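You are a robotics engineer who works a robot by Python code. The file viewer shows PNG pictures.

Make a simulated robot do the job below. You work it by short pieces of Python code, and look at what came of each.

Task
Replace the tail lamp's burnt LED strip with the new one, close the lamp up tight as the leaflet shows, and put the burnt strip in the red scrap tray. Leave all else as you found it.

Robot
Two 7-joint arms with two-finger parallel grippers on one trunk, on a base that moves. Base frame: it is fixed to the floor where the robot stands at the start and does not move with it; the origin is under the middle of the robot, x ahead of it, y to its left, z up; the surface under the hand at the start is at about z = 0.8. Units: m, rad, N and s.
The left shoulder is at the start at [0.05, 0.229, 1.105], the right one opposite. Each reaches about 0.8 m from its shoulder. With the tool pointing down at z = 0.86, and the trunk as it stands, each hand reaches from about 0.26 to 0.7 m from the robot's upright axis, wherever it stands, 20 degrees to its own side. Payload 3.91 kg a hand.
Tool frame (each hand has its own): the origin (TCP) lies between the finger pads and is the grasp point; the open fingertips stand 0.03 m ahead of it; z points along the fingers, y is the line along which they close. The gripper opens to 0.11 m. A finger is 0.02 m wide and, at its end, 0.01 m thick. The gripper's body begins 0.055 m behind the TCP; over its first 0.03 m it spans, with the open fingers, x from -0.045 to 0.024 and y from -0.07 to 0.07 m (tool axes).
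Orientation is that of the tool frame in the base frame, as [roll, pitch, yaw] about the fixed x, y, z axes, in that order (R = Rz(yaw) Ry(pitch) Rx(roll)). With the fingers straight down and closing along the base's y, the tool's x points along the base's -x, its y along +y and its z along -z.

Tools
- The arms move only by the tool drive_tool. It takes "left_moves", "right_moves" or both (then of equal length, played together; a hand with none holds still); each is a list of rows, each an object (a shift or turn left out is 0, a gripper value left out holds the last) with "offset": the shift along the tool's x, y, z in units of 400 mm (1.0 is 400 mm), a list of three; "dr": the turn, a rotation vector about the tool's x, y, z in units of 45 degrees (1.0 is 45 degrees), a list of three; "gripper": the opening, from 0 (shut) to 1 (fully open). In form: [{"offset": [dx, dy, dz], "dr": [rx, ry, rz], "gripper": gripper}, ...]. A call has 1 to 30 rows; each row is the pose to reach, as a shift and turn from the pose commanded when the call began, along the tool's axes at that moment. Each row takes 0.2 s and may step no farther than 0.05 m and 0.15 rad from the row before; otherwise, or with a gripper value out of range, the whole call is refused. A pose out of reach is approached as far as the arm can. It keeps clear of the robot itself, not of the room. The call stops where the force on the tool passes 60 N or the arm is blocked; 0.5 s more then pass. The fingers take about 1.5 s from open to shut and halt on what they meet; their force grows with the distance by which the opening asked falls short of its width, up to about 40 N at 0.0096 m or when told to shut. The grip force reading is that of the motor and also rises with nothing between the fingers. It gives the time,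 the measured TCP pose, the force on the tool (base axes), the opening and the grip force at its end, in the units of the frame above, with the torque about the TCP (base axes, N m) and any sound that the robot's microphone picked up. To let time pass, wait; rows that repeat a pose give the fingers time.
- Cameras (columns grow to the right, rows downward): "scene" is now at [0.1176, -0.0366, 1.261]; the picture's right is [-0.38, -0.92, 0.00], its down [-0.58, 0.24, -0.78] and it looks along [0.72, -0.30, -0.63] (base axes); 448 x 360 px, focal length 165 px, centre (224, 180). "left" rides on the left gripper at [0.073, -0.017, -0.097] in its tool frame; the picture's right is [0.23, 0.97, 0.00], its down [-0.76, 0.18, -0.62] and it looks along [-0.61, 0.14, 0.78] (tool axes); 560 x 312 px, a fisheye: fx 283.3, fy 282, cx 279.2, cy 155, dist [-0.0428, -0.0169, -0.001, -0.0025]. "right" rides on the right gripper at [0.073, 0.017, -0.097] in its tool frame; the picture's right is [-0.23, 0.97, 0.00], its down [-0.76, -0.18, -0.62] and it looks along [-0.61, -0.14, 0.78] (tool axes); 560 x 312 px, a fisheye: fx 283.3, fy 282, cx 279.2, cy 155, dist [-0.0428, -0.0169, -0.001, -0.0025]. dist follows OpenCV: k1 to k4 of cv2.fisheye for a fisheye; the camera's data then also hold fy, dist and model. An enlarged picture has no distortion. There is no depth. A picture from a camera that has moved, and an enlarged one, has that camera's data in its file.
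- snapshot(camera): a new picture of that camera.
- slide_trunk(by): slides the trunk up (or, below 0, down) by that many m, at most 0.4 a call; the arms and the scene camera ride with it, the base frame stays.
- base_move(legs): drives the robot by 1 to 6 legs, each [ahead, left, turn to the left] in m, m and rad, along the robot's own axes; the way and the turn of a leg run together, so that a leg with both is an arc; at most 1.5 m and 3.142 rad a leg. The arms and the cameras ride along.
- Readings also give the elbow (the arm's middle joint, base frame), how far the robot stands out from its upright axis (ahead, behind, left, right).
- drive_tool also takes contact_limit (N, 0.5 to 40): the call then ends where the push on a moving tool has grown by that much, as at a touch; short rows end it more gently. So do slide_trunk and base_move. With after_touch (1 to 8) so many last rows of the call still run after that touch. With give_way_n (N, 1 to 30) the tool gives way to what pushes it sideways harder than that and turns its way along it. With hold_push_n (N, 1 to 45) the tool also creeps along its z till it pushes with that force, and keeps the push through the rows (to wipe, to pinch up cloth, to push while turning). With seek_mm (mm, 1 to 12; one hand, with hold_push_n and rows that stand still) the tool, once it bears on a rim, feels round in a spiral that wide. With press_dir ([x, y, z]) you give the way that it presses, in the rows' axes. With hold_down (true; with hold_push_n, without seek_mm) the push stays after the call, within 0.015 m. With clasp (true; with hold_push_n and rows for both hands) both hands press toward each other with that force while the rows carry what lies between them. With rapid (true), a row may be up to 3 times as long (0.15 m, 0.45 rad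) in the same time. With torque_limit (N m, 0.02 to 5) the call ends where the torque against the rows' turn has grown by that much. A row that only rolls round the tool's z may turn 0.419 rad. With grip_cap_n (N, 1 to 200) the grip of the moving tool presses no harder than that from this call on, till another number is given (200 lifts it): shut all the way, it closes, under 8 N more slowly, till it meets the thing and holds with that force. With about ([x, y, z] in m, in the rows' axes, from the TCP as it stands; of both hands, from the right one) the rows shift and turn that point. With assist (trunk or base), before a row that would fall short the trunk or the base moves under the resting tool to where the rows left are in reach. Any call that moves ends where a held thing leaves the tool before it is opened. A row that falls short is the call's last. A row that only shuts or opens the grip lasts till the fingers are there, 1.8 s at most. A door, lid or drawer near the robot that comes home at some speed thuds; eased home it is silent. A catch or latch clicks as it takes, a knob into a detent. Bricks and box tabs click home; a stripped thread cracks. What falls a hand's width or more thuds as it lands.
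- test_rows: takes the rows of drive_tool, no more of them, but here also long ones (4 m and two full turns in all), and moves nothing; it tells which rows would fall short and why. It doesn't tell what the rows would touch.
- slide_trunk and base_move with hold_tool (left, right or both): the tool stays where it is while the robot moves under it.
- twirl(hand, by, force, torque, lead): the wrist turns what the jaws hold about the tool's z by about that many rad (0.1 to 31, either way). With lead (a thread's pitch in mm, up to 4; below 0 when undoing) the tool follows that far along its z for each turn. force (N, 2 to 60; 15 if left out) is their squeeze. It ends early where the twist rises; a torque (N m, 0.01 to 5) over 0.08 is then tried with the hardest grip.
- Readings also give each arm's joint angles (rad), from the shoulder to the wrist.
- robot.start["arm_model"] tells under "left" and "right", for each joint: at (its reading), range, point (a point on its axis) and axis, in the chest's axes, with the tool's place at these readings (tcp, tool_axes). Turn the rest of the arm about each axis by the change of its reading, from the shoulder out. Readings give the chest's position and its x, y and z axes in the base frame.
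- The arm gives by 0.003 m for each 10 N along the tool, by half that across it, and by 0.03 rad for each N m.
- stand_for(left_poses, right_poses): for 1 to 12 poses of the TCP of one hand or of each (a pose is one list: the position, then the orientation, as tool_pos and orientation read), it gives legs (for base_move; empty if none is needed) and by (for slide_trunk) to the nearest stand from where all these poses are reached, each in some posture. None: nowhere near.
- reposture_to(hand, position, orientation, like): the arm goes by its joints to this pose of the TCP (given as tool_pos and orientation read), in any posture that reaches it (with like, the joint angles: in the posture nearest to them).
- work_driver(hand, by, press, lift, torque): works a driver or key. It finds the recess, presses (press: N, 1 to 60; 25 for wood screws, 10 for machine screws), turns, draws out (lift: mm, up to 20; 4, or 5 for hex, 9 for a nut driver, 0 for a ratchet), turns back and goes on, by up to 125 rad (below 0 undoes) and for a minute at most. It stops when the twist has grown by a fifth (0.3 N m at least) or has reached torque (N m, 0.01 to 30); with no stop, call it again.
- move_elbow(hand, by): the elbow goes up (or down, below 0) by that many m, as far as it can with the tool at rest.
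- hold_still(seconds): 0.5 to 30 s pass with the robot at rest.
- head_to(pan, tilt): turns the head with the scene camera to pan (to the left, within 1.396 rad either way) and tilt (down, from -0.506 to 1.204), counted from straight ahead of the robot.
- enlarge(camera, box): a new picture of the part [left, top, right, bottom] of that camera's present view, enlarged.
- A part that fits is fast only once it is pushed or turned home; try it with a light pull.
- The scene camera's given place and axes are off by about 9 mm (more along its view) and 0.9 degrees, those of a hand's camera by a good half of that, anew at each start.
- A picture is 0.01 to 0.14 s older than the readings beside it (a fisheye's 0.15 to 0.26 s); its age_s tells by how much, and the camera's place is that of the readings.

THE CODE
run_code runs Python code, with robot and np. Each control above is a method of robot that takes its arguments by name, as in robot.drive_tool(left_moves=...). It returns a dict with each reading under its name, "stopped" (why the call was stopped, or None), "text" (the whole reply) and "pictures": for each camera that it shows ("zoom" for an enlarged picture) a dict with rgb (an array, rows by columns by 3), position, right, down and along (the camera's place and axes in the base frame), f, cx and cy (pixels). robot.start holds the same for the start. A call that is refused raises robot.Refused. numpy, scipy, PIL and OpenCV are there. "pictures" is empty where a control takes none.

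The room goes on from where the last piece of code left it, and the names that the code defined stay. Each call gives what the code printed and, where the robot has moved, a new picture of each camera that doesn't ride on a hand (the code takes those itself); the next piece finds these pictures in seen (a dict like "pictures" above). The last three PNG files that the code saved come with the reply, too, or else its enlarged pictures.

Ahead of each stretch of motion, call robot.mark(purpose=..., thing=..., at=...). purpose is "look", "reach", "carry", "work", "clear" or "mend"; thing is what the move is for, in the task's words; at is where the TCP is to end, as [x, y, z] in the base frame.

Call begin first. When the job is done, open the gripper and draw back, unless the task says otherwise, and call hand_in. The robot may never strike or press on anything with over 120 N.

Request:
begin()

```text
The code runs in /workdir/runs/start0.
t: 0.0
left_tool_pos: [0.4102, 0.0659, 1.0231]
left_orientation: [3.141, 0.0, -3.141]
left_ft_force: [0.1, 0.7, -0.2]
left_wrist_torque: [-0.03, -0.03, 0.01]
left_width: 0.1098
left_grasp_force: 0.0
left_joint angles: [1.471, 0.389, -1.103, 1.801, 1.576, -2.011, 1.391]
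left_elbow: [0.3428, 0.33, 1.0834]
right_tool_pos: [0.3616, -0.3577, 1.0023]
right_orientation: [-3.141, 0.0, 3.141]
right_ft_force: [0.3, -0.6, -0.5]
right_wrist_torque: [0.0, 0.0, 0.0]
right_width: 0.1099
right_grasp_force: 0.0
right_joint angles: [-0.26, 2.023, 0.318, 2.061, 1.972, -1.395, 0.585]
right_elbow: [0.1023, -0.5048, 1.2346]
trunk travel left (down, up): [-0.325, 0.178]
robot x, y, heading: [0.0012, -0.0, 0.001]
stands out: [0.456, 0.295, 0.395, 0.579]
chest position: [0.0001, -0.0003, 1.1043]
chest axes: [[1.0, 0.0, 0.0], [0.0, 1.0, 0.0], [0.0, 0.0, 1.0]]
head pan, tilt: [-0.393, 0.681]
at 0 s; pictures: scene
```

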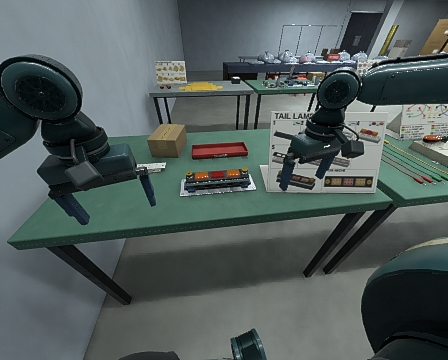

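```python
print(robot.start.keys())
print(robot.start['text'] if 'text' in robot.start else '')
print(robot.start['arm_model'])
from PIL import Image
def sv(p,name):
    Image.fromarray(np.asarray(p['rgb']).astype(np.uint8)).save(name)
z=robot.enlarge(camera='scene',box=[170,150,270,215]);print(z['text']); sv(z['pictures']['zoom'],'a.png')
z=robot.enlarge(camera='scene',box=[260,100,400,205]); sv(z['pictures']['zoom'],'b.png')
z=robot.enlarge(camera='scene',box=[110,110,260,200]); sv(z['pictures']['zoom'],'c.png')
print({k:v for k,v in z['pictures']['zoom'].items() if k!='rgb'})
```

```text
dict_keys(['stopped', 'text', 't', 'left_tool_pos', 'left_orientation', 'left_ft_force', 'left_wrist_torque', 'left_width', 'left_grasp_force', 'left_joint angles', 'left_elbow', 'right_tool_pos', 'right_orientation', 'right_ft_force', 'right_wrist_torque', 'right_width', 'right_grasp_force', 'right_joint angles', 'right_elbow', 'trunk travel left (down, up)', 'robot x, y, heading', 'stands out', 'chest position', 'chest axes', 'head pan, tilt', 'pictures', 'arm_model'])
t: 0.0
left_tool_pos: [0.4102, 0.0659, 1.0231]
left_orientation: [3.141, 0.0, -3.141]
left_ft_force: [0.1, 0.7, -0.2]
left_wrist_torque: [-0.03, -0.03, 0.01]
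left_width: 0.1098
left_grasp_force: 0.0
left_joint angles: [1.471, 0.389, -1.103, 1.801, 1.576, -2.011, 1.391]
left_elbow: [0.3428, 0.33, 1.0834]
right_tool_pos: [0.3616, -0.3577, 1.0023]
right_orientation: [-3.141, 0.0, 3.141]
right_ft_force: [0.3, -0.6, -0.5]
right_wrist_torque: [0.0, 0.0, 0.0]
right_width: 0.1099
right_grasp_force: 0.0
right_joint angles: [-0.26, 2.023, 0.318, 2.061, 1.972, -1.395, 0.585]
right_elbow: [0.1023, -0.5048, 1.2346]
trunk travel left (down, up): [-0.325, 0.178]
robot x, y, heading: [0.0012, -0.0, 0.001]
stands out: [0.456, 0.295, 0.395, 0.579]
chest position: [0.0001, -0.0003, 1.1043]
chest axes: [[1.0, 0.0, 0.0], [0.0, 1.0, 0.0], [0.0, 0.0, 1.0]]
head pan, tilt: [-0.393, 0.681]
{'left': {'at': [1.47131, 0.38834, -1.10287, 1.80048, 1.57638, -2.0101, 1.39155], 'range': [[-1.15192, 2.96706], [-0.40143, 2.56563], [-2.56563, 2.56563], [0.03491, 2.51327], [-2.86234, 2.86234], [-2.00713, 2.00713], [-3.00197, 3.00197]], 'point': [[0.05, 0.1646, 0.0], [0.05, 0.229, 0.0], [0.1356, 0.2642, -0.0086], [0.3431, 0.3299, -0.0202], [0.3783, 0.248, 0.0207], [0.4112, 0.0663, 0.1075], [0.4112, 0.0663, 0.0525]], 'axis': [[0.0, -1.0, 0.0], [0.0994, 0.0, 0.995], [-0.9209, -0.3787, 0.092], [0.0813, -0.4175, -0.9051], [-0.1615, 0.8905, -0.4253], [-0.984, -0.1784, 0.0], [0.0, 0.0, 1.0]], 'slides': [False, False, False, False, False, False, False], 'tcp': [0.4112, 0.0663, -0.0825], 'tool_axes': [[-1.0, -0.0002, 0.0], [-0.0002, 1.0, 0.0], [0.0, 0.0, -1.0]]}, 'right': {'at': [-0.2604, 2.02214, 0.31765, 2.06106, 1.97222, -1.39504, 0.58451], 'range': [[-1.15192, 2.96706], [-0.40143, 2.56563], [-2.56563, 2.56563], [0.03491, 2.51327], [-2.86234, 2.86234], [-2.00713, 2.00713], [-3.00197, 3.00197]], 'point': [[0.05, -0.1646, 0.0], [0.05, -0.229, 0.0], [0.0604, -0.3127, 0.0392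], [0.1046, -0.5052, 0.1312], [0.1947, -0.4676, 0.1221], [0.3622, -0.3567, 0.0865], [0.3622, -0.3567, 0.0315]], 'axis': [[0.0, -1.0, 0.0], [-0.9663, 0.0, 0.2575], [0.1123, -0.8998, 0.4215], [-0.0816, 0.4144, 0.9064], [0.8208, 0.5438, -0.1747], [0.5523, -0.8337, -0.0003], [-0.0001, 0.0002, -1.0]], 'slides': [False, False, False, False, False, False, False], 'tcp': [0.3622, -0.3566, -0.1035], 'tool_axes': [[-1.0, -0.0006, 0.0001], [-0.0006, 1.0, 0.0002], [-0.0001, 0.0002, -1.0]]}}
4.48 times; it has an f, cx and cy of its own
{'position': array([ 0.1176, -0.0366,  1.261 ]), 'right': array([-0.3828, -0.9238,  0.    ]), 'down': array([-0.5815,  0.2409, -0.7771]), 'along': array([ 0.7179, -0.2974, -0.6294]), 'f': 492.1, 'cx': 340.5, 'cy': 254.7, 'age_s': 0.023}
at 0 s; pictures: a.png, b.png, c.png
```

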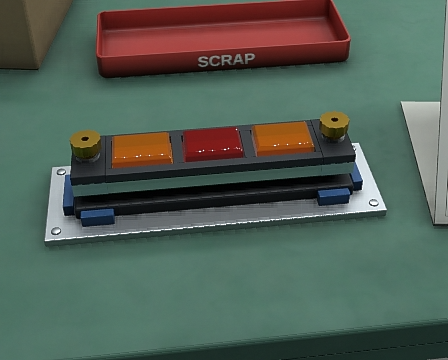

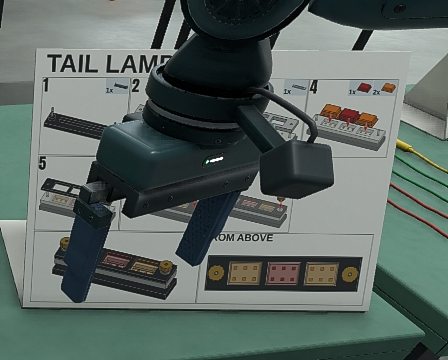

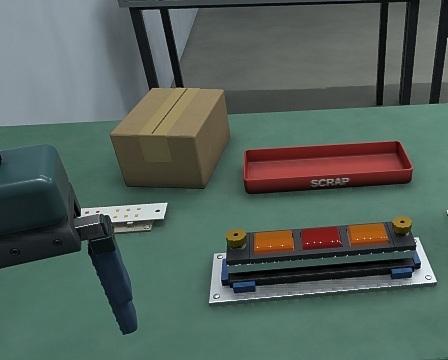

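```python
L=robot.snapshot(camera='left');R=robot.snapshot(camera='right')
sv(L['pictures']['left'],'a.png');sv(R['pictures']['right'],'b.png')
for p in (L['pictures']['left'],R['pictures']['right']): print({k:v for k,v in p.items() if k!='rgb'})
z=robot.enlarge(camera='scene',box=[175,160,260,205]);sv(z['pictures']['zoom'],'c.png')
```

```text
{'position': array([0.339 , 0.0493, 1.121 ]), 'right': array([-0.2279,  0.9737,  0.0011]), 'down': array([0.7612, 0.1775, 0.6238]), 'along': array([ 0.6072,  0.1431, -0.7816]), 'f': 283.3, 'cx': 279.2, 'cy': 155.0, 'fy': 282.0, 'dist': array([-0.0428, -0.0169, -0.001 , -0.0025]), 'model': 'fisheye', 'age_s': 0.201}
{'position': array([ 0.2897, -0.3397,  1.0982]), 'right': array([2.272e-01, 9.739e-01, 4.000e-04]), 'down': array([ 0.7626, -0.1783,  0.6219]), 'along': array([ 0.6057, -0.141 , -0.783 ]), 'f': 283.3, 'cx': 279.2, 'cy': 155.0, 'fy': 282.0, 'dist': array([-0.0428, -0.0169, -0.001 , -0.0025]), 'model': 'fisheye', 'age_s': 0.221}
at 0 s; pictures: a.png, b.png, c.png
```

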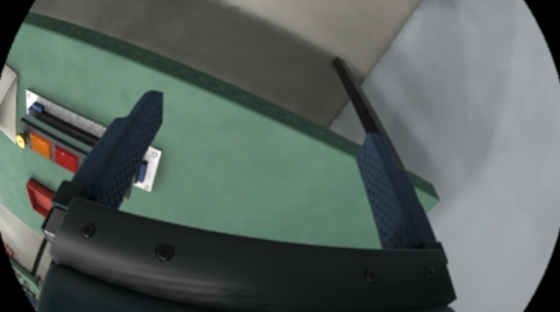

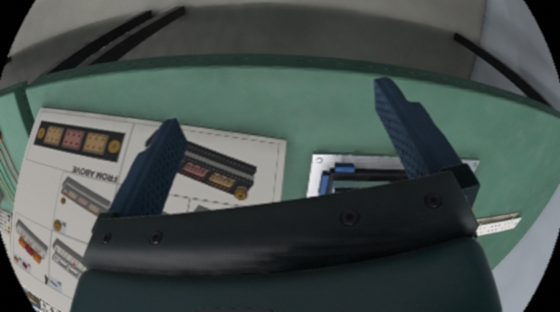

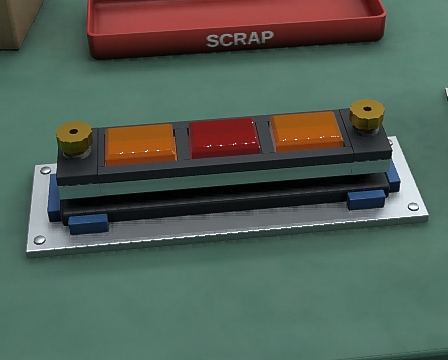

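```python
import cv2
def ray(p,u,v):
    if p.get('model')=='fisheye':
        K=np.array([[p['f'],0,p['cx']],[0,p['fy'],p['cy']],[0,0,1.]])
        x,y=cv2.fisheye.undistortPoints(np.array([[[u,v]]],float),K,np.array(p['dist'],float))[0,0]
    else:
        x=(u-p['cx'])/p['f'];y=(v-p['cy'])/p.get('fy',p['f'])
    d=x*np.array(p['right'])+y*np.array(p['down'])+np.array(p['along'])
    return np.array(p['position']),d/np.linalg.norm(d)
def onz(p,u,v,z):
    o,d=ray(p,u,v);return o+d*(z-o[2])/d[2]
def proj(p,X):
    q=np.array(X)-p['position'];c=np.array([q@p['right'],q@p['down'],q@p['along']])
    if p.get('model')=='fisheye':
        K=np.array([[p['f'],0,p['cx']],[0,p['fy'],p['cy']],[0,0,1.]])
        return cv2.fisheye.distortPoints(np.array([[c[:2]/c[2]]]),K,np.array(p['dist'],float))[0,0]
    return np.array([p['cx']+p['f']*c[0]/c[2],p['cy']+p.get('fy',p['f'])*c[1]/c[2]])
def tri(*obs):
    A=np.zeros((3,3));b=np.zeros(3)
    for p,u,v in obs:
        o,d=ray(p,u,v);M=np.eye(3)-np.outer(d,d);A+=M;b+=M@o
    X=np.linalg.solve(A,b);return X,[np.round(proj(p,X)-[u,v],1) for p,u,v in obs]
np.set_printoptions(precision=4,suppress=True)
S0=robot.start['pictures']['scene'];L0=L['pictures']['left'];R0=R['pictures']['right']
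Z0=z['pictures']['zoom']
for n,(u,v) in dict(pFL=(26,255),pFR=(428,220),pBL=(33,164),pBR=(396,137)).items(): print(n,onz(Z0,u,v,0.8))
for n,(u,v) in dict(edgeL=(8,243),edgeR=(393,201),edgeBack=(200,131),trayFL=(193,159),trayFR=(247,155),strip=(163,168),leafL=(268,192),leafR=(376,193)).items(): print(n,onz(S0,u,v,0.8))
def rot180(p,name,s=2):
    Image.fromarray(np.asarray(p['rgb']).astype(np.uint8)).rotate(180).resize((p['rgb'].shape[1]*s,p['rgb'].shape[0]*s),Image.LANCZOS).save(name)
z=robot.enlarge(camera='right',box=[0,100,180,300]);rot180(z['pictures']['zoom'],'a.png')
z=robot.enlarge(camera='scene',box=[325,110,390,175]);sv(z['pictures']['zoom'],'b.png')
z=robot.enlarge(camera='scene',box=[265,110,330,195]);sv(z['pictures']['zoom'],'c.png')
```

```text
pFL [ 0.613  -0.0534  0.8   ]
pFR [ 0.5313 -0.352   0.8   ]
pBL [ 0.7199 -0.0796  0.8   ]
pBR [ 0.6355 -0.3824  0.8   ]
edgeL [0.6139 0.4637 0.8   ]
edgeR [ 0.2766 -0.8049  0.8   ]
edgeBack [ 1.213 -0.308  0.8  ]
trayFL [ 0.8686 -0.1707  0.8   ]
trayFR [ 0.796  -0.4538  0.8   ]
strip [ 0.8435 -0.0149  0.8   ]
leafL [ 0.5029 -0.3904  0.8   ]
leafR [ 0.3305 -0.7911  0.8   ]
at 0 s; pictures: a.png, b.png, c.png
```

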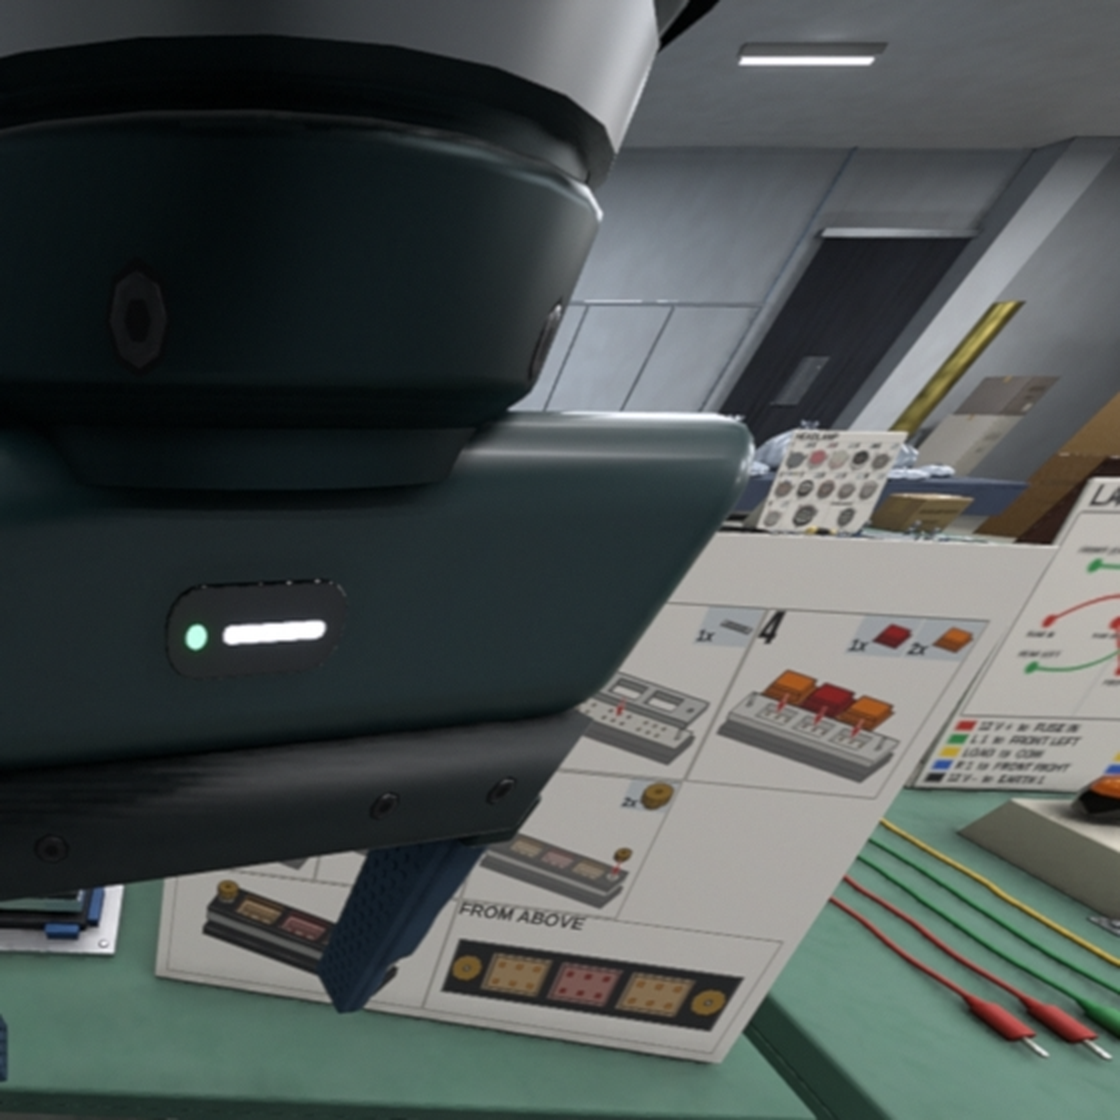

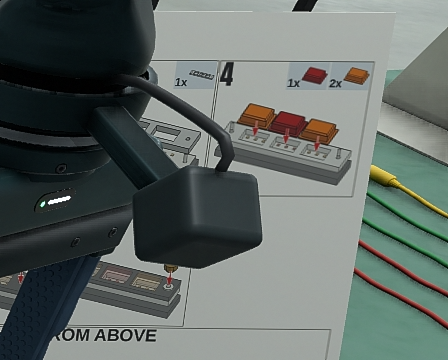

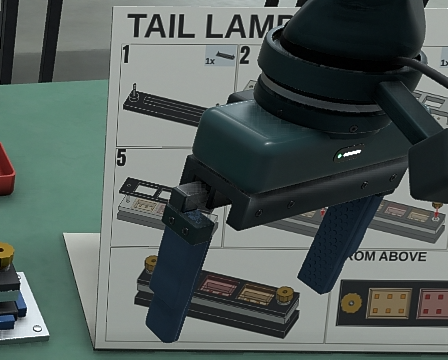

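```python
from scipy.spatial.transform import Rotation as Rot, Slerp
ST=dict(robot.start)
def upd(r):
    for k,v in r.items():
        if k not in('pictures',): ST[k]=v
    return r
def pose(h): return np.array(ST[h+'_tool_pos'],float),Rot.from_euler('xyz',ST[h+'_orientation'])
def Rdown(yaw): return Rot.from_euler('z',yaw)*Rot.from_matrix(np.diag([-1.,1,-1]))
TH=-0.265
Nn=np.array([np.cos(TH),np.sin(TH),0]);Uu=np.array([-np.sin(TH),np.cos(TH),0])
def W(n,u,z): return n*Nn+u*Uu+np.array([0,0,z])
def T(X): return np.array([X@Nn,X@Uu,X[2]])
print('leaf corners')
zr=z  # last
Zr=robot.enlarge(camera='right',box=[0,100,180,300])['pictures']['zoom']
print(Zr['rgb'].shape)
print(tri((S0,268,192),(R0,286,141)))
print(tri((S0,376,193),(R0,42,108)))
Xl=onz(S0,268,192,.8);Xr=onz(S0,376,193,.8);print(T(Xl),T(Xr))
# top corners: lie in plane perpendicular to bottom edge
e=(Xr-Xl)/np.linalg.norm(Xr-Xl)
for X,(u,v) in((Xl,(271,111)),(Xr,(386,112))):
    o,d=ray(S0,u,v);t=((X-o)@e)/(d@e);print('top',T(o+t*d))
for n,(u,v) in dict(nutL=(74,131),nutR=(367,109)).items(): print(n,T(onz(Z0,u,v,0.86)))
print('plate',[T(onz(Z0,u,v,0.803)) for u,v in((26,253),(428,217),(33,164),(396,137))])
print('tri plate',tri((Z0,26,253),(R0,479,154)),tri((Z0,428,217),(R0,313,153)))
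print('tri plate L',tri((Z0,26,253),(L0,162,151)),tri((Z0,428,217),(L0,27,90)))
print('tray',[T(onz(S0,u,v,0.8)) for u,v in((193,159),(247,155))],[T(onz(S0,u,v,0.825)) for u,v in((192,145),(244,142))])
print('strip',T(onz(S0,165,164,.81)),T(onz(S0,163,168,.81)))
print('box',T(onz(S0,151,157,.8)),T(onz(S0,178,157,.8)))
```

```text
leaf corners
(560, 560, 3)
(array([ 0.4882, -0.3772,  0.8171]), [array([0. , 0.1]), array([0.1, 0.3])])
(array([ 0.3298, -0.7624,  0.8051]), [array([-3.8,  1.1]), array([-5.6,  1.2])])
[ 0.5876 -0.2451  0.8   ] [ 0.5261 -0.6769  0.8   ]
top [ 0.7577 -0.2693  1.0672]
top [ 0.6907 -0.7003  1.0669]
nutL [0.6759 0.0681 0.86  ]
nutR [ 0.6759 -0.1631  0.86  ]
plate [array([0.6046, 0.1085, 0.803 ]), array([ 0.6051, -0.2003,  0.803 ]), array([0.7118, 0.111 , 0.803 ]), array([ 0.7097, -0.2013,  0.803 ])]
tri plate (array([ 0.6117, -0.0541,  0.7935]), [array([2.7, 9.1]), array([0.9, 3.9])]) (array([ 0.5243, -0.3479,  0.8076]), [array([1.3, 2.8]), array([0.5, 1.7])])
tri plate L (array([ 0.589 , -0.0546,  0.8302]), [array([ 0.9, -6.7]), array([ 1.9, -2.9])]) (array([ 0.535 , -0.3533,  0.8067]), [array([-0.1, -6.7]), array([ 1.3, -2.6])])
tray [array([0.883 , 0.0627, 0.8   ]), array([ 0.887 , -0.2295,  0.8   ])] [array([0.9945, 0.0674, 0.825 ]), array([ 0.9939, -0.2349,  0.825 ])]
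strip [0.8371 0.1976 0.81  ] [0.8029 0.202  0.81  ]
box [0.9322 0.2868 0.8   ] [0.9137 0.143  0.8   ]
at 0 s; pictures: 011_zoom.png
```

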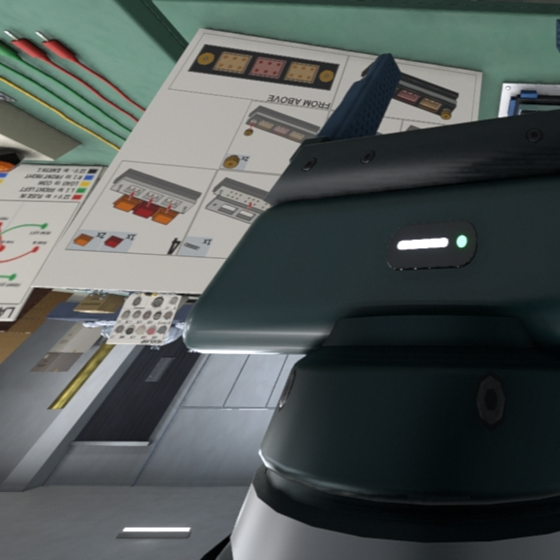

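```python
def rows_for(h,wps,vmax=0.04,wmax=0.12,n=None,ease=True):
    """wps: list of (pos,Rot or None,grip or None); smooth path through them -> rows"""
    p0,r0=pose(h);g0=GR[h]
    P=[p0];Q=[r0];G=[g0]
    for p,r,g in wps:
        P.append(P[-1] if p is None else np.array(p,float));Q.append(Q[-1] if r is None else r);G.append(G[-1] if g is None else g)
    c=[0]
    for i in range(1,len(P)):
        c.append(c[-1]+max(np.linalg.norm(P[i]-P[i-1])/vmax,(Q[i-1].inv()*Q[i]).magnitude()/wmax,1e-3))
    c=np.array(c);N=n or max(1,int(np.ceil(c[-1]*(1.18 if ease else 1))))
    s=np.arange(1,N+1)/N
    if ease and N>3:
        a=0.15;vv=1/(1-a)
        s=np.where(s<a,vv*s*s/(2*a),np.where(s>1-a,1-vv*(1-s)**2/(2*a),vv*(s-a/2)))
    s=np.clip(s*c[-1],0,c[-1])
    sl=Slerp(c,Rot.concatenate(Q));P=np.array(P)
    rows=[]
    for t in s:
        p=np.array([np.interp(t,c,P[:,k]) for k in range(3)]);r=sl(t)
        rows.append({'offset':list(map(float,r0.inv().apply(p-p0)/0.4)),'dr':list(map(float,(r0.inv()*r).as_rotvec()/(np.pi/4))),'gripper':float(np.clip(np.interp(t,c,G),0,1))})
    return rows
GR={'left':1.0,'right':1.0}
def show(r,hs=('left','right')):
    print('t',r.get('t'),'stopped:',r.get('stopped'))
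    for h in hs:
        p,q=pose(h);e=(Rdown(TH).inv()*q)
        print(' ',h,'T',T(p),'rot(deg)',np.round(np.degrees((q*Rdown(TH).inv()).as_rotvec()),2),'F',ST[h+'_ft_force'],'M',ST[h+'_wrist_torque'],'w',ST[h+'_width'],'g',ST[h+'_grasp_force'],'elb',T(np.array(ST[h+'_elbow'])))
    extra=[l for l in r['text'].split('\n') if not l.startswith(('t:','left_','right_','trunk travel','robot x','stands out','chest','head pan'))]
    if extra: print('  ',extra)
def go(h,wps,vmax=0.04,wmax=0.12,n=None,ease=True,hold=0,**kw):
    rows=rows_for(h,wps,vmax,wmax,n,ease);rows+= [rows[-1]]*hold
    r=upd(robot.drive_tool(**{h+'_moves':rows},**kw));GR[h]=rows[-1]['gripper'];show(r,(h,));return r
def test(h,wps,**kw):
    rows=rows_for(h,wps,**kw);r=robot.test_rows(**{h+'_moves':rows});print(r['text']);return r
test('right',[([0.21,-0.34,0.97],None,None)])
lp=[list(W(n,u,z))+list(Rdown(TH+y).as_euler('xyz')) for n,u,z,y in((0.67,0.068,0.86,0),(0.67,-0.163,0.86,-1.57),(0.82,0.33,0.84,-1.57),(0.54,0.1,0.83,0))]
rp=[list(W(0.67,-0.047,0.85))+list(Rdown(TH+1.57).as_euler('xyz'))]
print(robot.stand_for(left_poses=lp,right_poses=rp)['text'])
robot.mark(purpose='clear',thing='leaflet',at=[0.21,-0.34,0.97])
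r=go('right',[([0.21,-0.34,0.97],None,None)])
print(r['stands out'],r['pictures'].keys())
z=robot.enlarge(camera='scene',box=[265,108,335,164]);sv(z['pictures']['zoom'],'a.png')
z=robot.enlarge(camera='scene',box=[265,140,345,200]);sv(z['pictures']['zoom'],'b.png')
z=robot.enlarge(camera='scene',box=[295,110,355,158]);sv(z['pictures']['zoom'],'c.png')
```

```text
right hand would fall short: row 4, 5 (row 4: joint 4 at its end (1 is at the shoulder); short by 0.005 m and 0.0 rad; the last pose is in reach with the trunk moved by -0.1 m; with assist the robot looks for a place from which the rows are in reach)
legs: [[0.3, -0.075, 0.0], [0.0, 0.0, -0.262]]
by: 0.0
t 1.4 stopped: None
  right T [ 0.3192 -0.2691  0.9735] rot(deg) [-0.05 -0.11 15.15] F [-0.3, 0.3, 0.0] M [0.01, 0.03, -0.03] w 0.1099 g 0.1 elb [ 0.1319 -0.4972  1.215 ]
   ['right hand out of reach, approached as far as the arm can: row 4 (row 4: joint 4 at its end (1 is at the shoulder); short by 0.004 m and 0.0 rad)', "right joints allow a turn about the tool's z of: [2.618, -3.665]"]
[0.457, 0.295, 0.395, 0.588] dict_keys([])
at 1 s; pictures: scene, a.png, b.png, c.png
```

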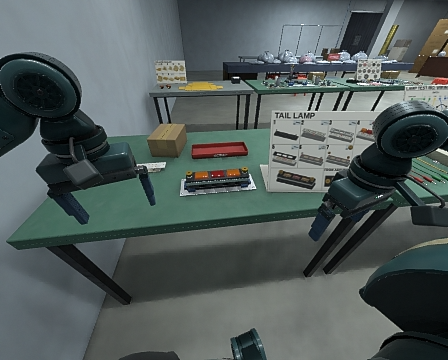

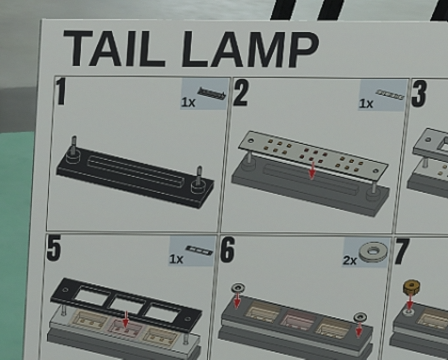

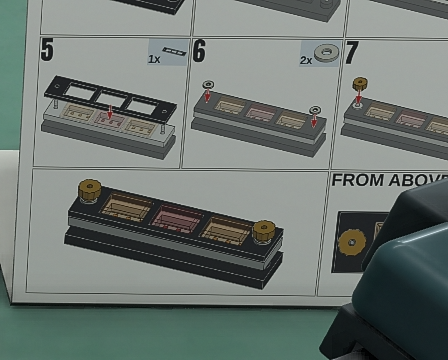

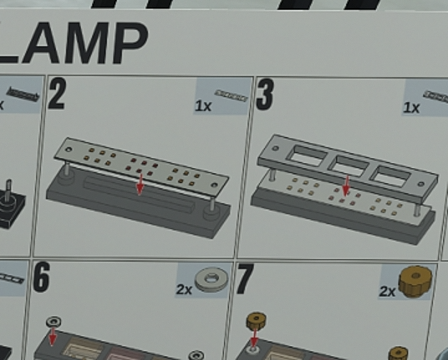

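```python
S1=seen['scene']
print('wall',[T(onz(S1,u,v,0)) for u,v in((90,358),(110,290),(124,240))])
print('legs',[T(onz(S1,u,v,0)) for u,v in((127,304),(308,277),(328,274))])
print('table',[T(onz(S1,u,v,.8)) for u,v in((7,241),(200,220),(393,201),(120,137))])
z=robot.enlarge(camera='scene',box=[298,118,328,142]);sv(z['pictures']['zoom'],'a.png')
z=robot.enlarge(camera='scene',box=[272,118,302,142]);sv(z['pictures']['zoom'],'b.png')
z=robot.enlarge(camera='right',box=[60,130,280,260]);rot180(z['pictures']['zoom'],'c.png')
```

```text
wall [array([0.2943, 0.6761, 0.    ]), array([0.6076, 0.6979, 0.    ]), array([0.9792, 0.7295, 0.    ])]
legs [array([0.5127, 0.5607, 0.    ]), array([ 0.5148, -0.65  ,  0.    ]), array([ 0.5152, -0.8014,  0.    ])]
table [array([0.477 , 0.6141, 0.8   ]), array([0.4808, 0.0319, 0.8   ]), array([ 0.4762, -0.7008,  0.8   ]), array([1.2127, 0.5392, 0.8   ])]
at 1 s; pictures: a.png, b.png, c.png
```

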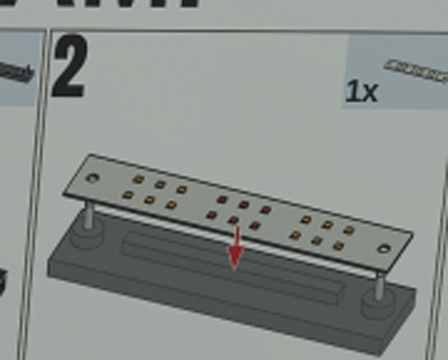

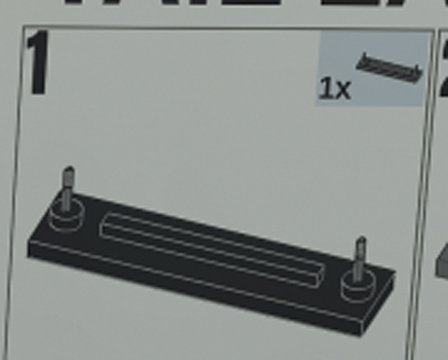

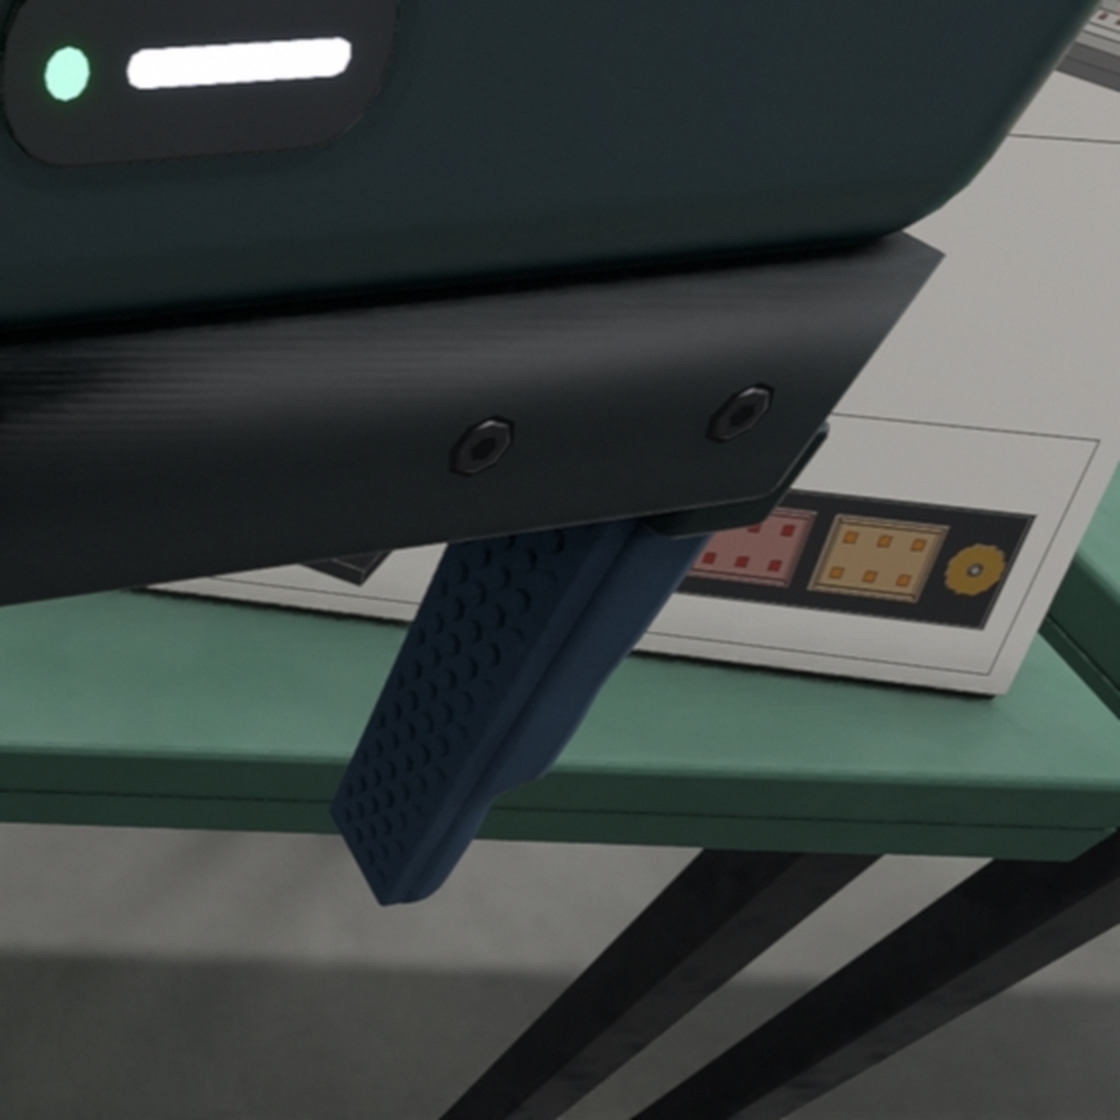

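```python
robot.mark(purpose='reach',thing='tail lamp',at=list(W(0.68,0.066,1.02)))
r=upd(robot.base_move(legs=[[0.268,-0.036,-0.265]]));show(r);print(r['robot x, y, heading'],r['stands out'])
robot.mark(purpose='look',thing='tail lamp',at=list(pose('left')[0]))
r=upd(robot.head_to(pan=0.0,tilt=0.9));print(r['text'])
L1=robot.snapshot(camera='left')['pictures']['left'];R1=robot.snapshot(camera='right')['pictures']['right'];S2=robot.snapshot(camera='scene')['pictures']['scene']
rot180(L1,'a.png');rot180(R1,'b.png')
print({k:v for k,v in S2.items() if k!='rgb'})
```

```text
t 3.6 stopped: None
  left T [0.6858 0.0673 1.0222] rot(deg) [ 0.02 -0.06  0.02] F [-0.2, 1.0, -0.6] M [0.0, 0.05, -0.01] w 0.1098 g 0.0 elb [0.6167 0.3296 1.0846]
  right T [ 0.5105 -0.3414  0.9748] rot(deg) [-0.02  0.06  0.14] F [0.1, -0.3, -0.2] M [0.01, 0.0, 0.01] w 0.1099 g 0.1 elb [ 0.2689 -0.5133  1.2138]
[0.2651, -0.0679, -0.266] [0.456, 0.295, 0.395, 0.588]
t: 4.9
left_tool_pos: [0.6798, -0.1149, 1.0223]
left_orientation: [3.141, 0.001, 2.877]
left_ft_force: [0.1, -0.3, 0.3]
left_wrist_torque: [-0.03, -0.01, 0.02]
left_width: 0.1098
left_grasp_force: 0.1
left_joint angles: [1.475, 0.387, -1.101, 1.798, 1.58, -2.014, 1.393]
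left_elbow: [0.6815, 0.1566, 1.0846]
right_tool_pos: [0.4036, -0.4635, 0.9749]
right_orientation: [-3.141, -0.001, 2.877]
right_ft_force: [0.0, -0.3, 0.6]
right_wrist_torque: [-0.01, 0.0, -0.01]
right_width: 0.1099
right_grasp_force: 0.2
right_joint angles: [0.611, 2.0, -0.483, 2.51, 1.915, -1.391, 0.681]
right_elbow: [0.1251, -0.5658, 1.2138]
trunk travel left (down, up): [-0.323, 0.18]
robot x, y, heading: [0.2656, -0.068, -0.266]
stands out: [0.456, 0.295, 0.395, 0.588]
chest position: [0.2662, -0.0698, 1.1029]
chest axes: [[0.965, -0.2622, 0.0], [0.2622, 0.965, 0.0], [0.0, 0.0, 1.0]]
head pan, tilt: [0.002, 0.901]
{'position': array([ 0.3735, -0.1004,  1.2391]), 'right': array([-0.2612, -0.9653,  0.    ]), 'down': array([-0.7567,  0.2048, -0.6208]), 'along': array([ 0.5993, -0.1622, -0.7839]), 'f': 164.8, 'cx': 224.0, 'cy': 180.0, 'age_s': 0.036}
at 5 s; pictures: scene, a.png, b.png
```

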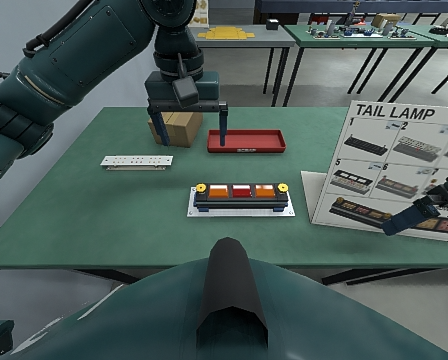

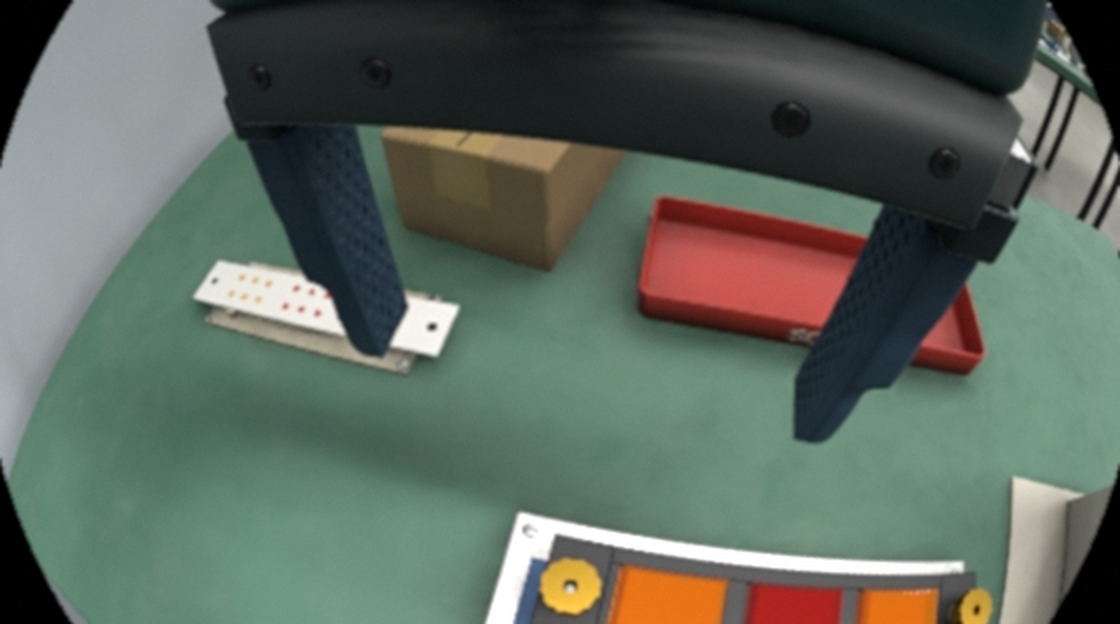

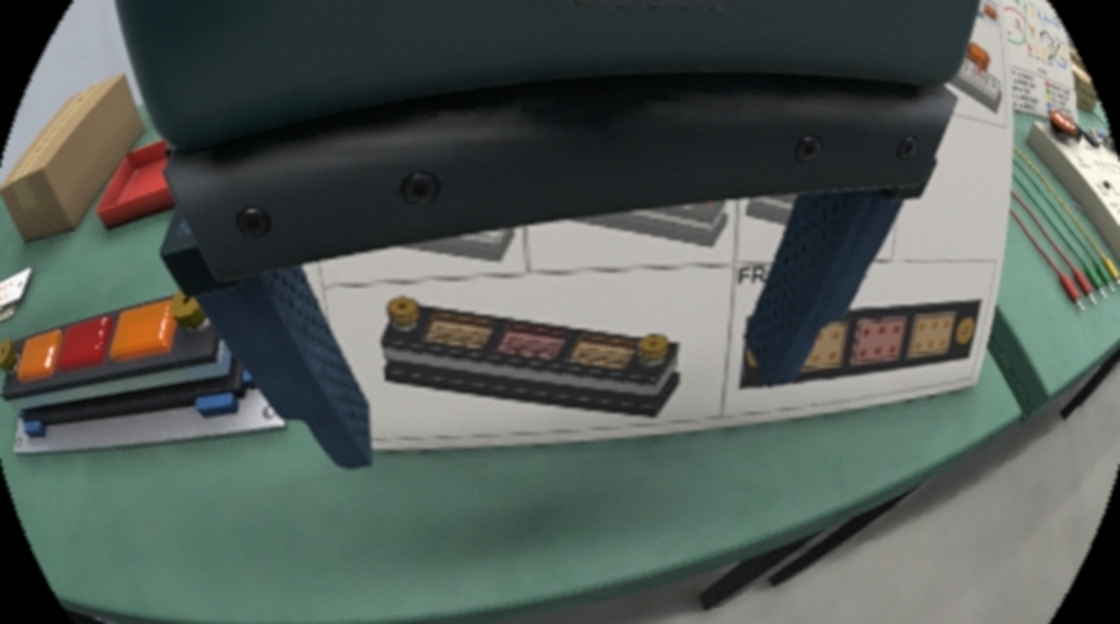

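```python
def zoom(cam,box,name=None,s=2,rot=None):
    p=robot.enlarge(camera=cam,box=[int(round(b)) for b in box])['pictures']['zoom']
    if name:
        im=Image.fromarray(np.asarray(p['rgb']).astype(np.uint8))
        im=im.resize((im.width*s,im.height*s),Image.BICUBIC)
        if rot: im=im.rotate(rot)
        im.save(name)
    return p
Za=zoom('scene',[182,170,242,222],'a.png');Zb=zoom('scene',[240,170,300,222],'b.png');Zc=zoom('scene',[96,135,180,190],'c.png')
for p in(Za,Zb,Zc):print(p['rgb'].shape,p['f'],p['cx'],p['cy'])
```

```text
(360, 448, 3) 1140.7 307.1 69.2
(360, 448, 3) 1140.7 -94.5 69.2
(360, 448, 3) 878.7 682.7 273.3
at 5 s; pictures: a.png, b.png, c.png
```

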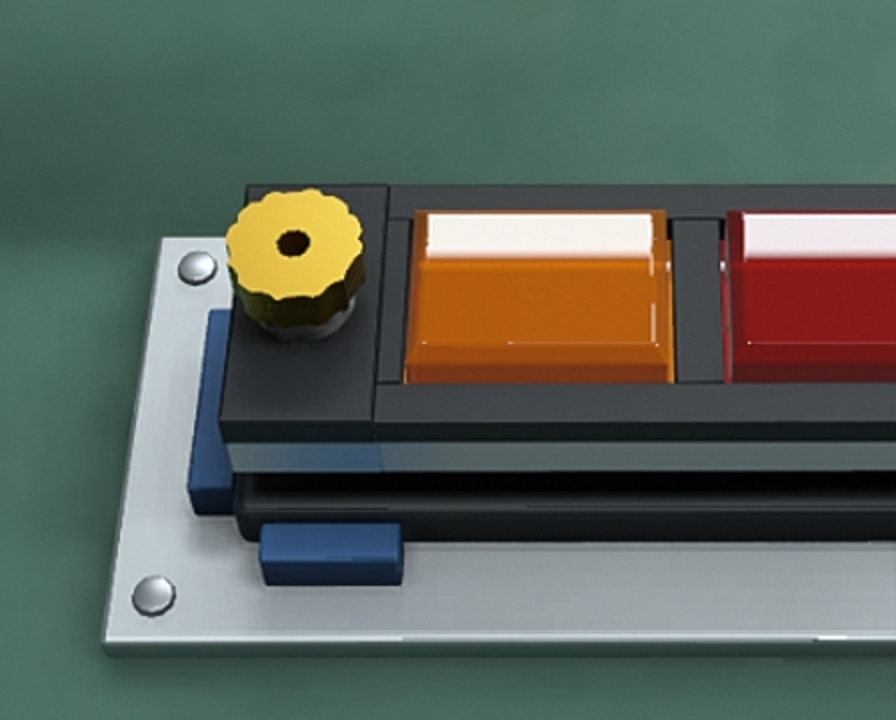

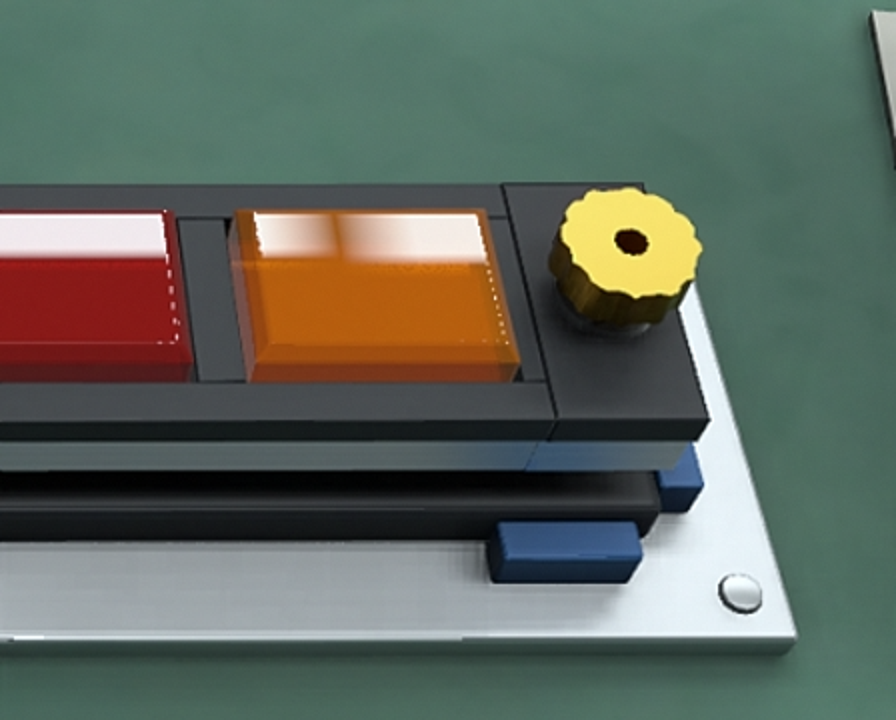

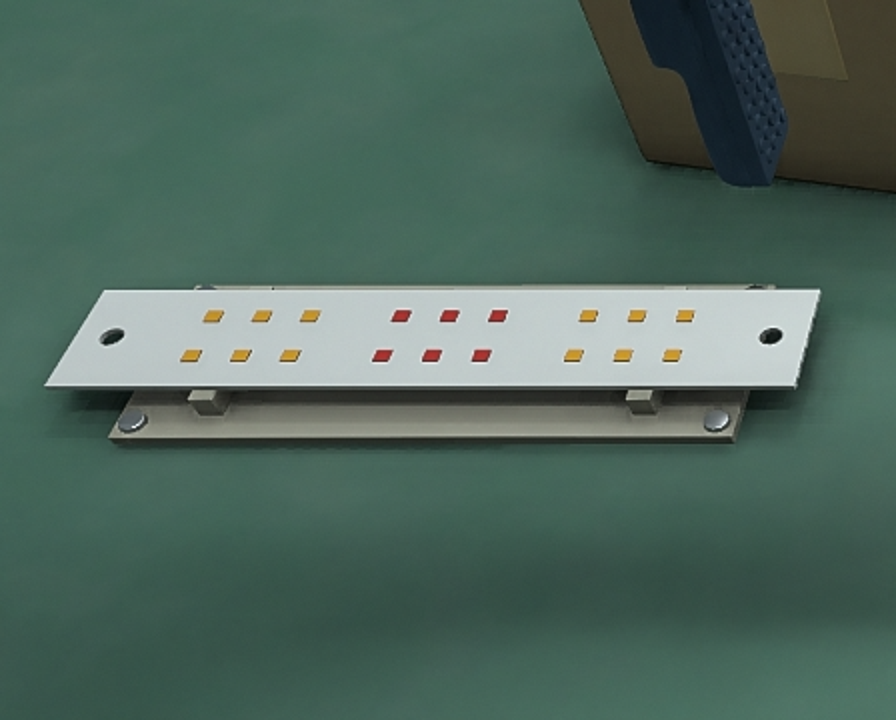

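```python
Zd=zoom('left',[20,0,320,70],'a.png',rot=None)
Ze=zoom('left',[320,110,470,200],'b.png')
Zf=zoom('right',[410,70,560,180],'c.png')
for p in(Zd,Ze,Zf):print({k:(v.shape if k=='rgb' else v) for k,v in p.items()})
```

```text
{'position': array([ 0.604 , -0.1121,  1.1209]), 'right': array([0.0356, 0.9994, 0.0004]), 'down': array([ 0.7824, -0.0281,  0.6222]), 'along': array([ 0.6218, -0.0218, -0.7829]), 'f': 242.5, 'cx': 519.8, 'cy': 519.8, 'age_s': 0.214, 'rgb': (560, 560, 3)}
{'position': array([ 0.604 , -0.1121,  1.1209]), 'right': array([0.0356, 0.9994, 0.0004]), 'down': array([ 0.7824, -0.0281,  0.6222]), 'along': array([ 0.6218, -0.0218, -0.7829]), 'f': 808.7, 'cx': -117.4, 'cy': 279.8, 'age_s': 0.214, 'rgb': (560, 560, 3)}
{'position': array([ 0.3381, -0.4285,  1.0723]), 'right': array([0.4739, 0.8806, 0.0009]), 'down': array([ 0.6883, -0.371 ,  0.6233]), 'along': array([ 0.5493, -0.2947, -0.7819]), 'f': 242.3, 'cx': 40.3, 'cy': 519.4, 'age_s': 0.2, 'rgb': (560, 560, 3)}
at 5 s; pictures: a.png, b.png, c.png
```

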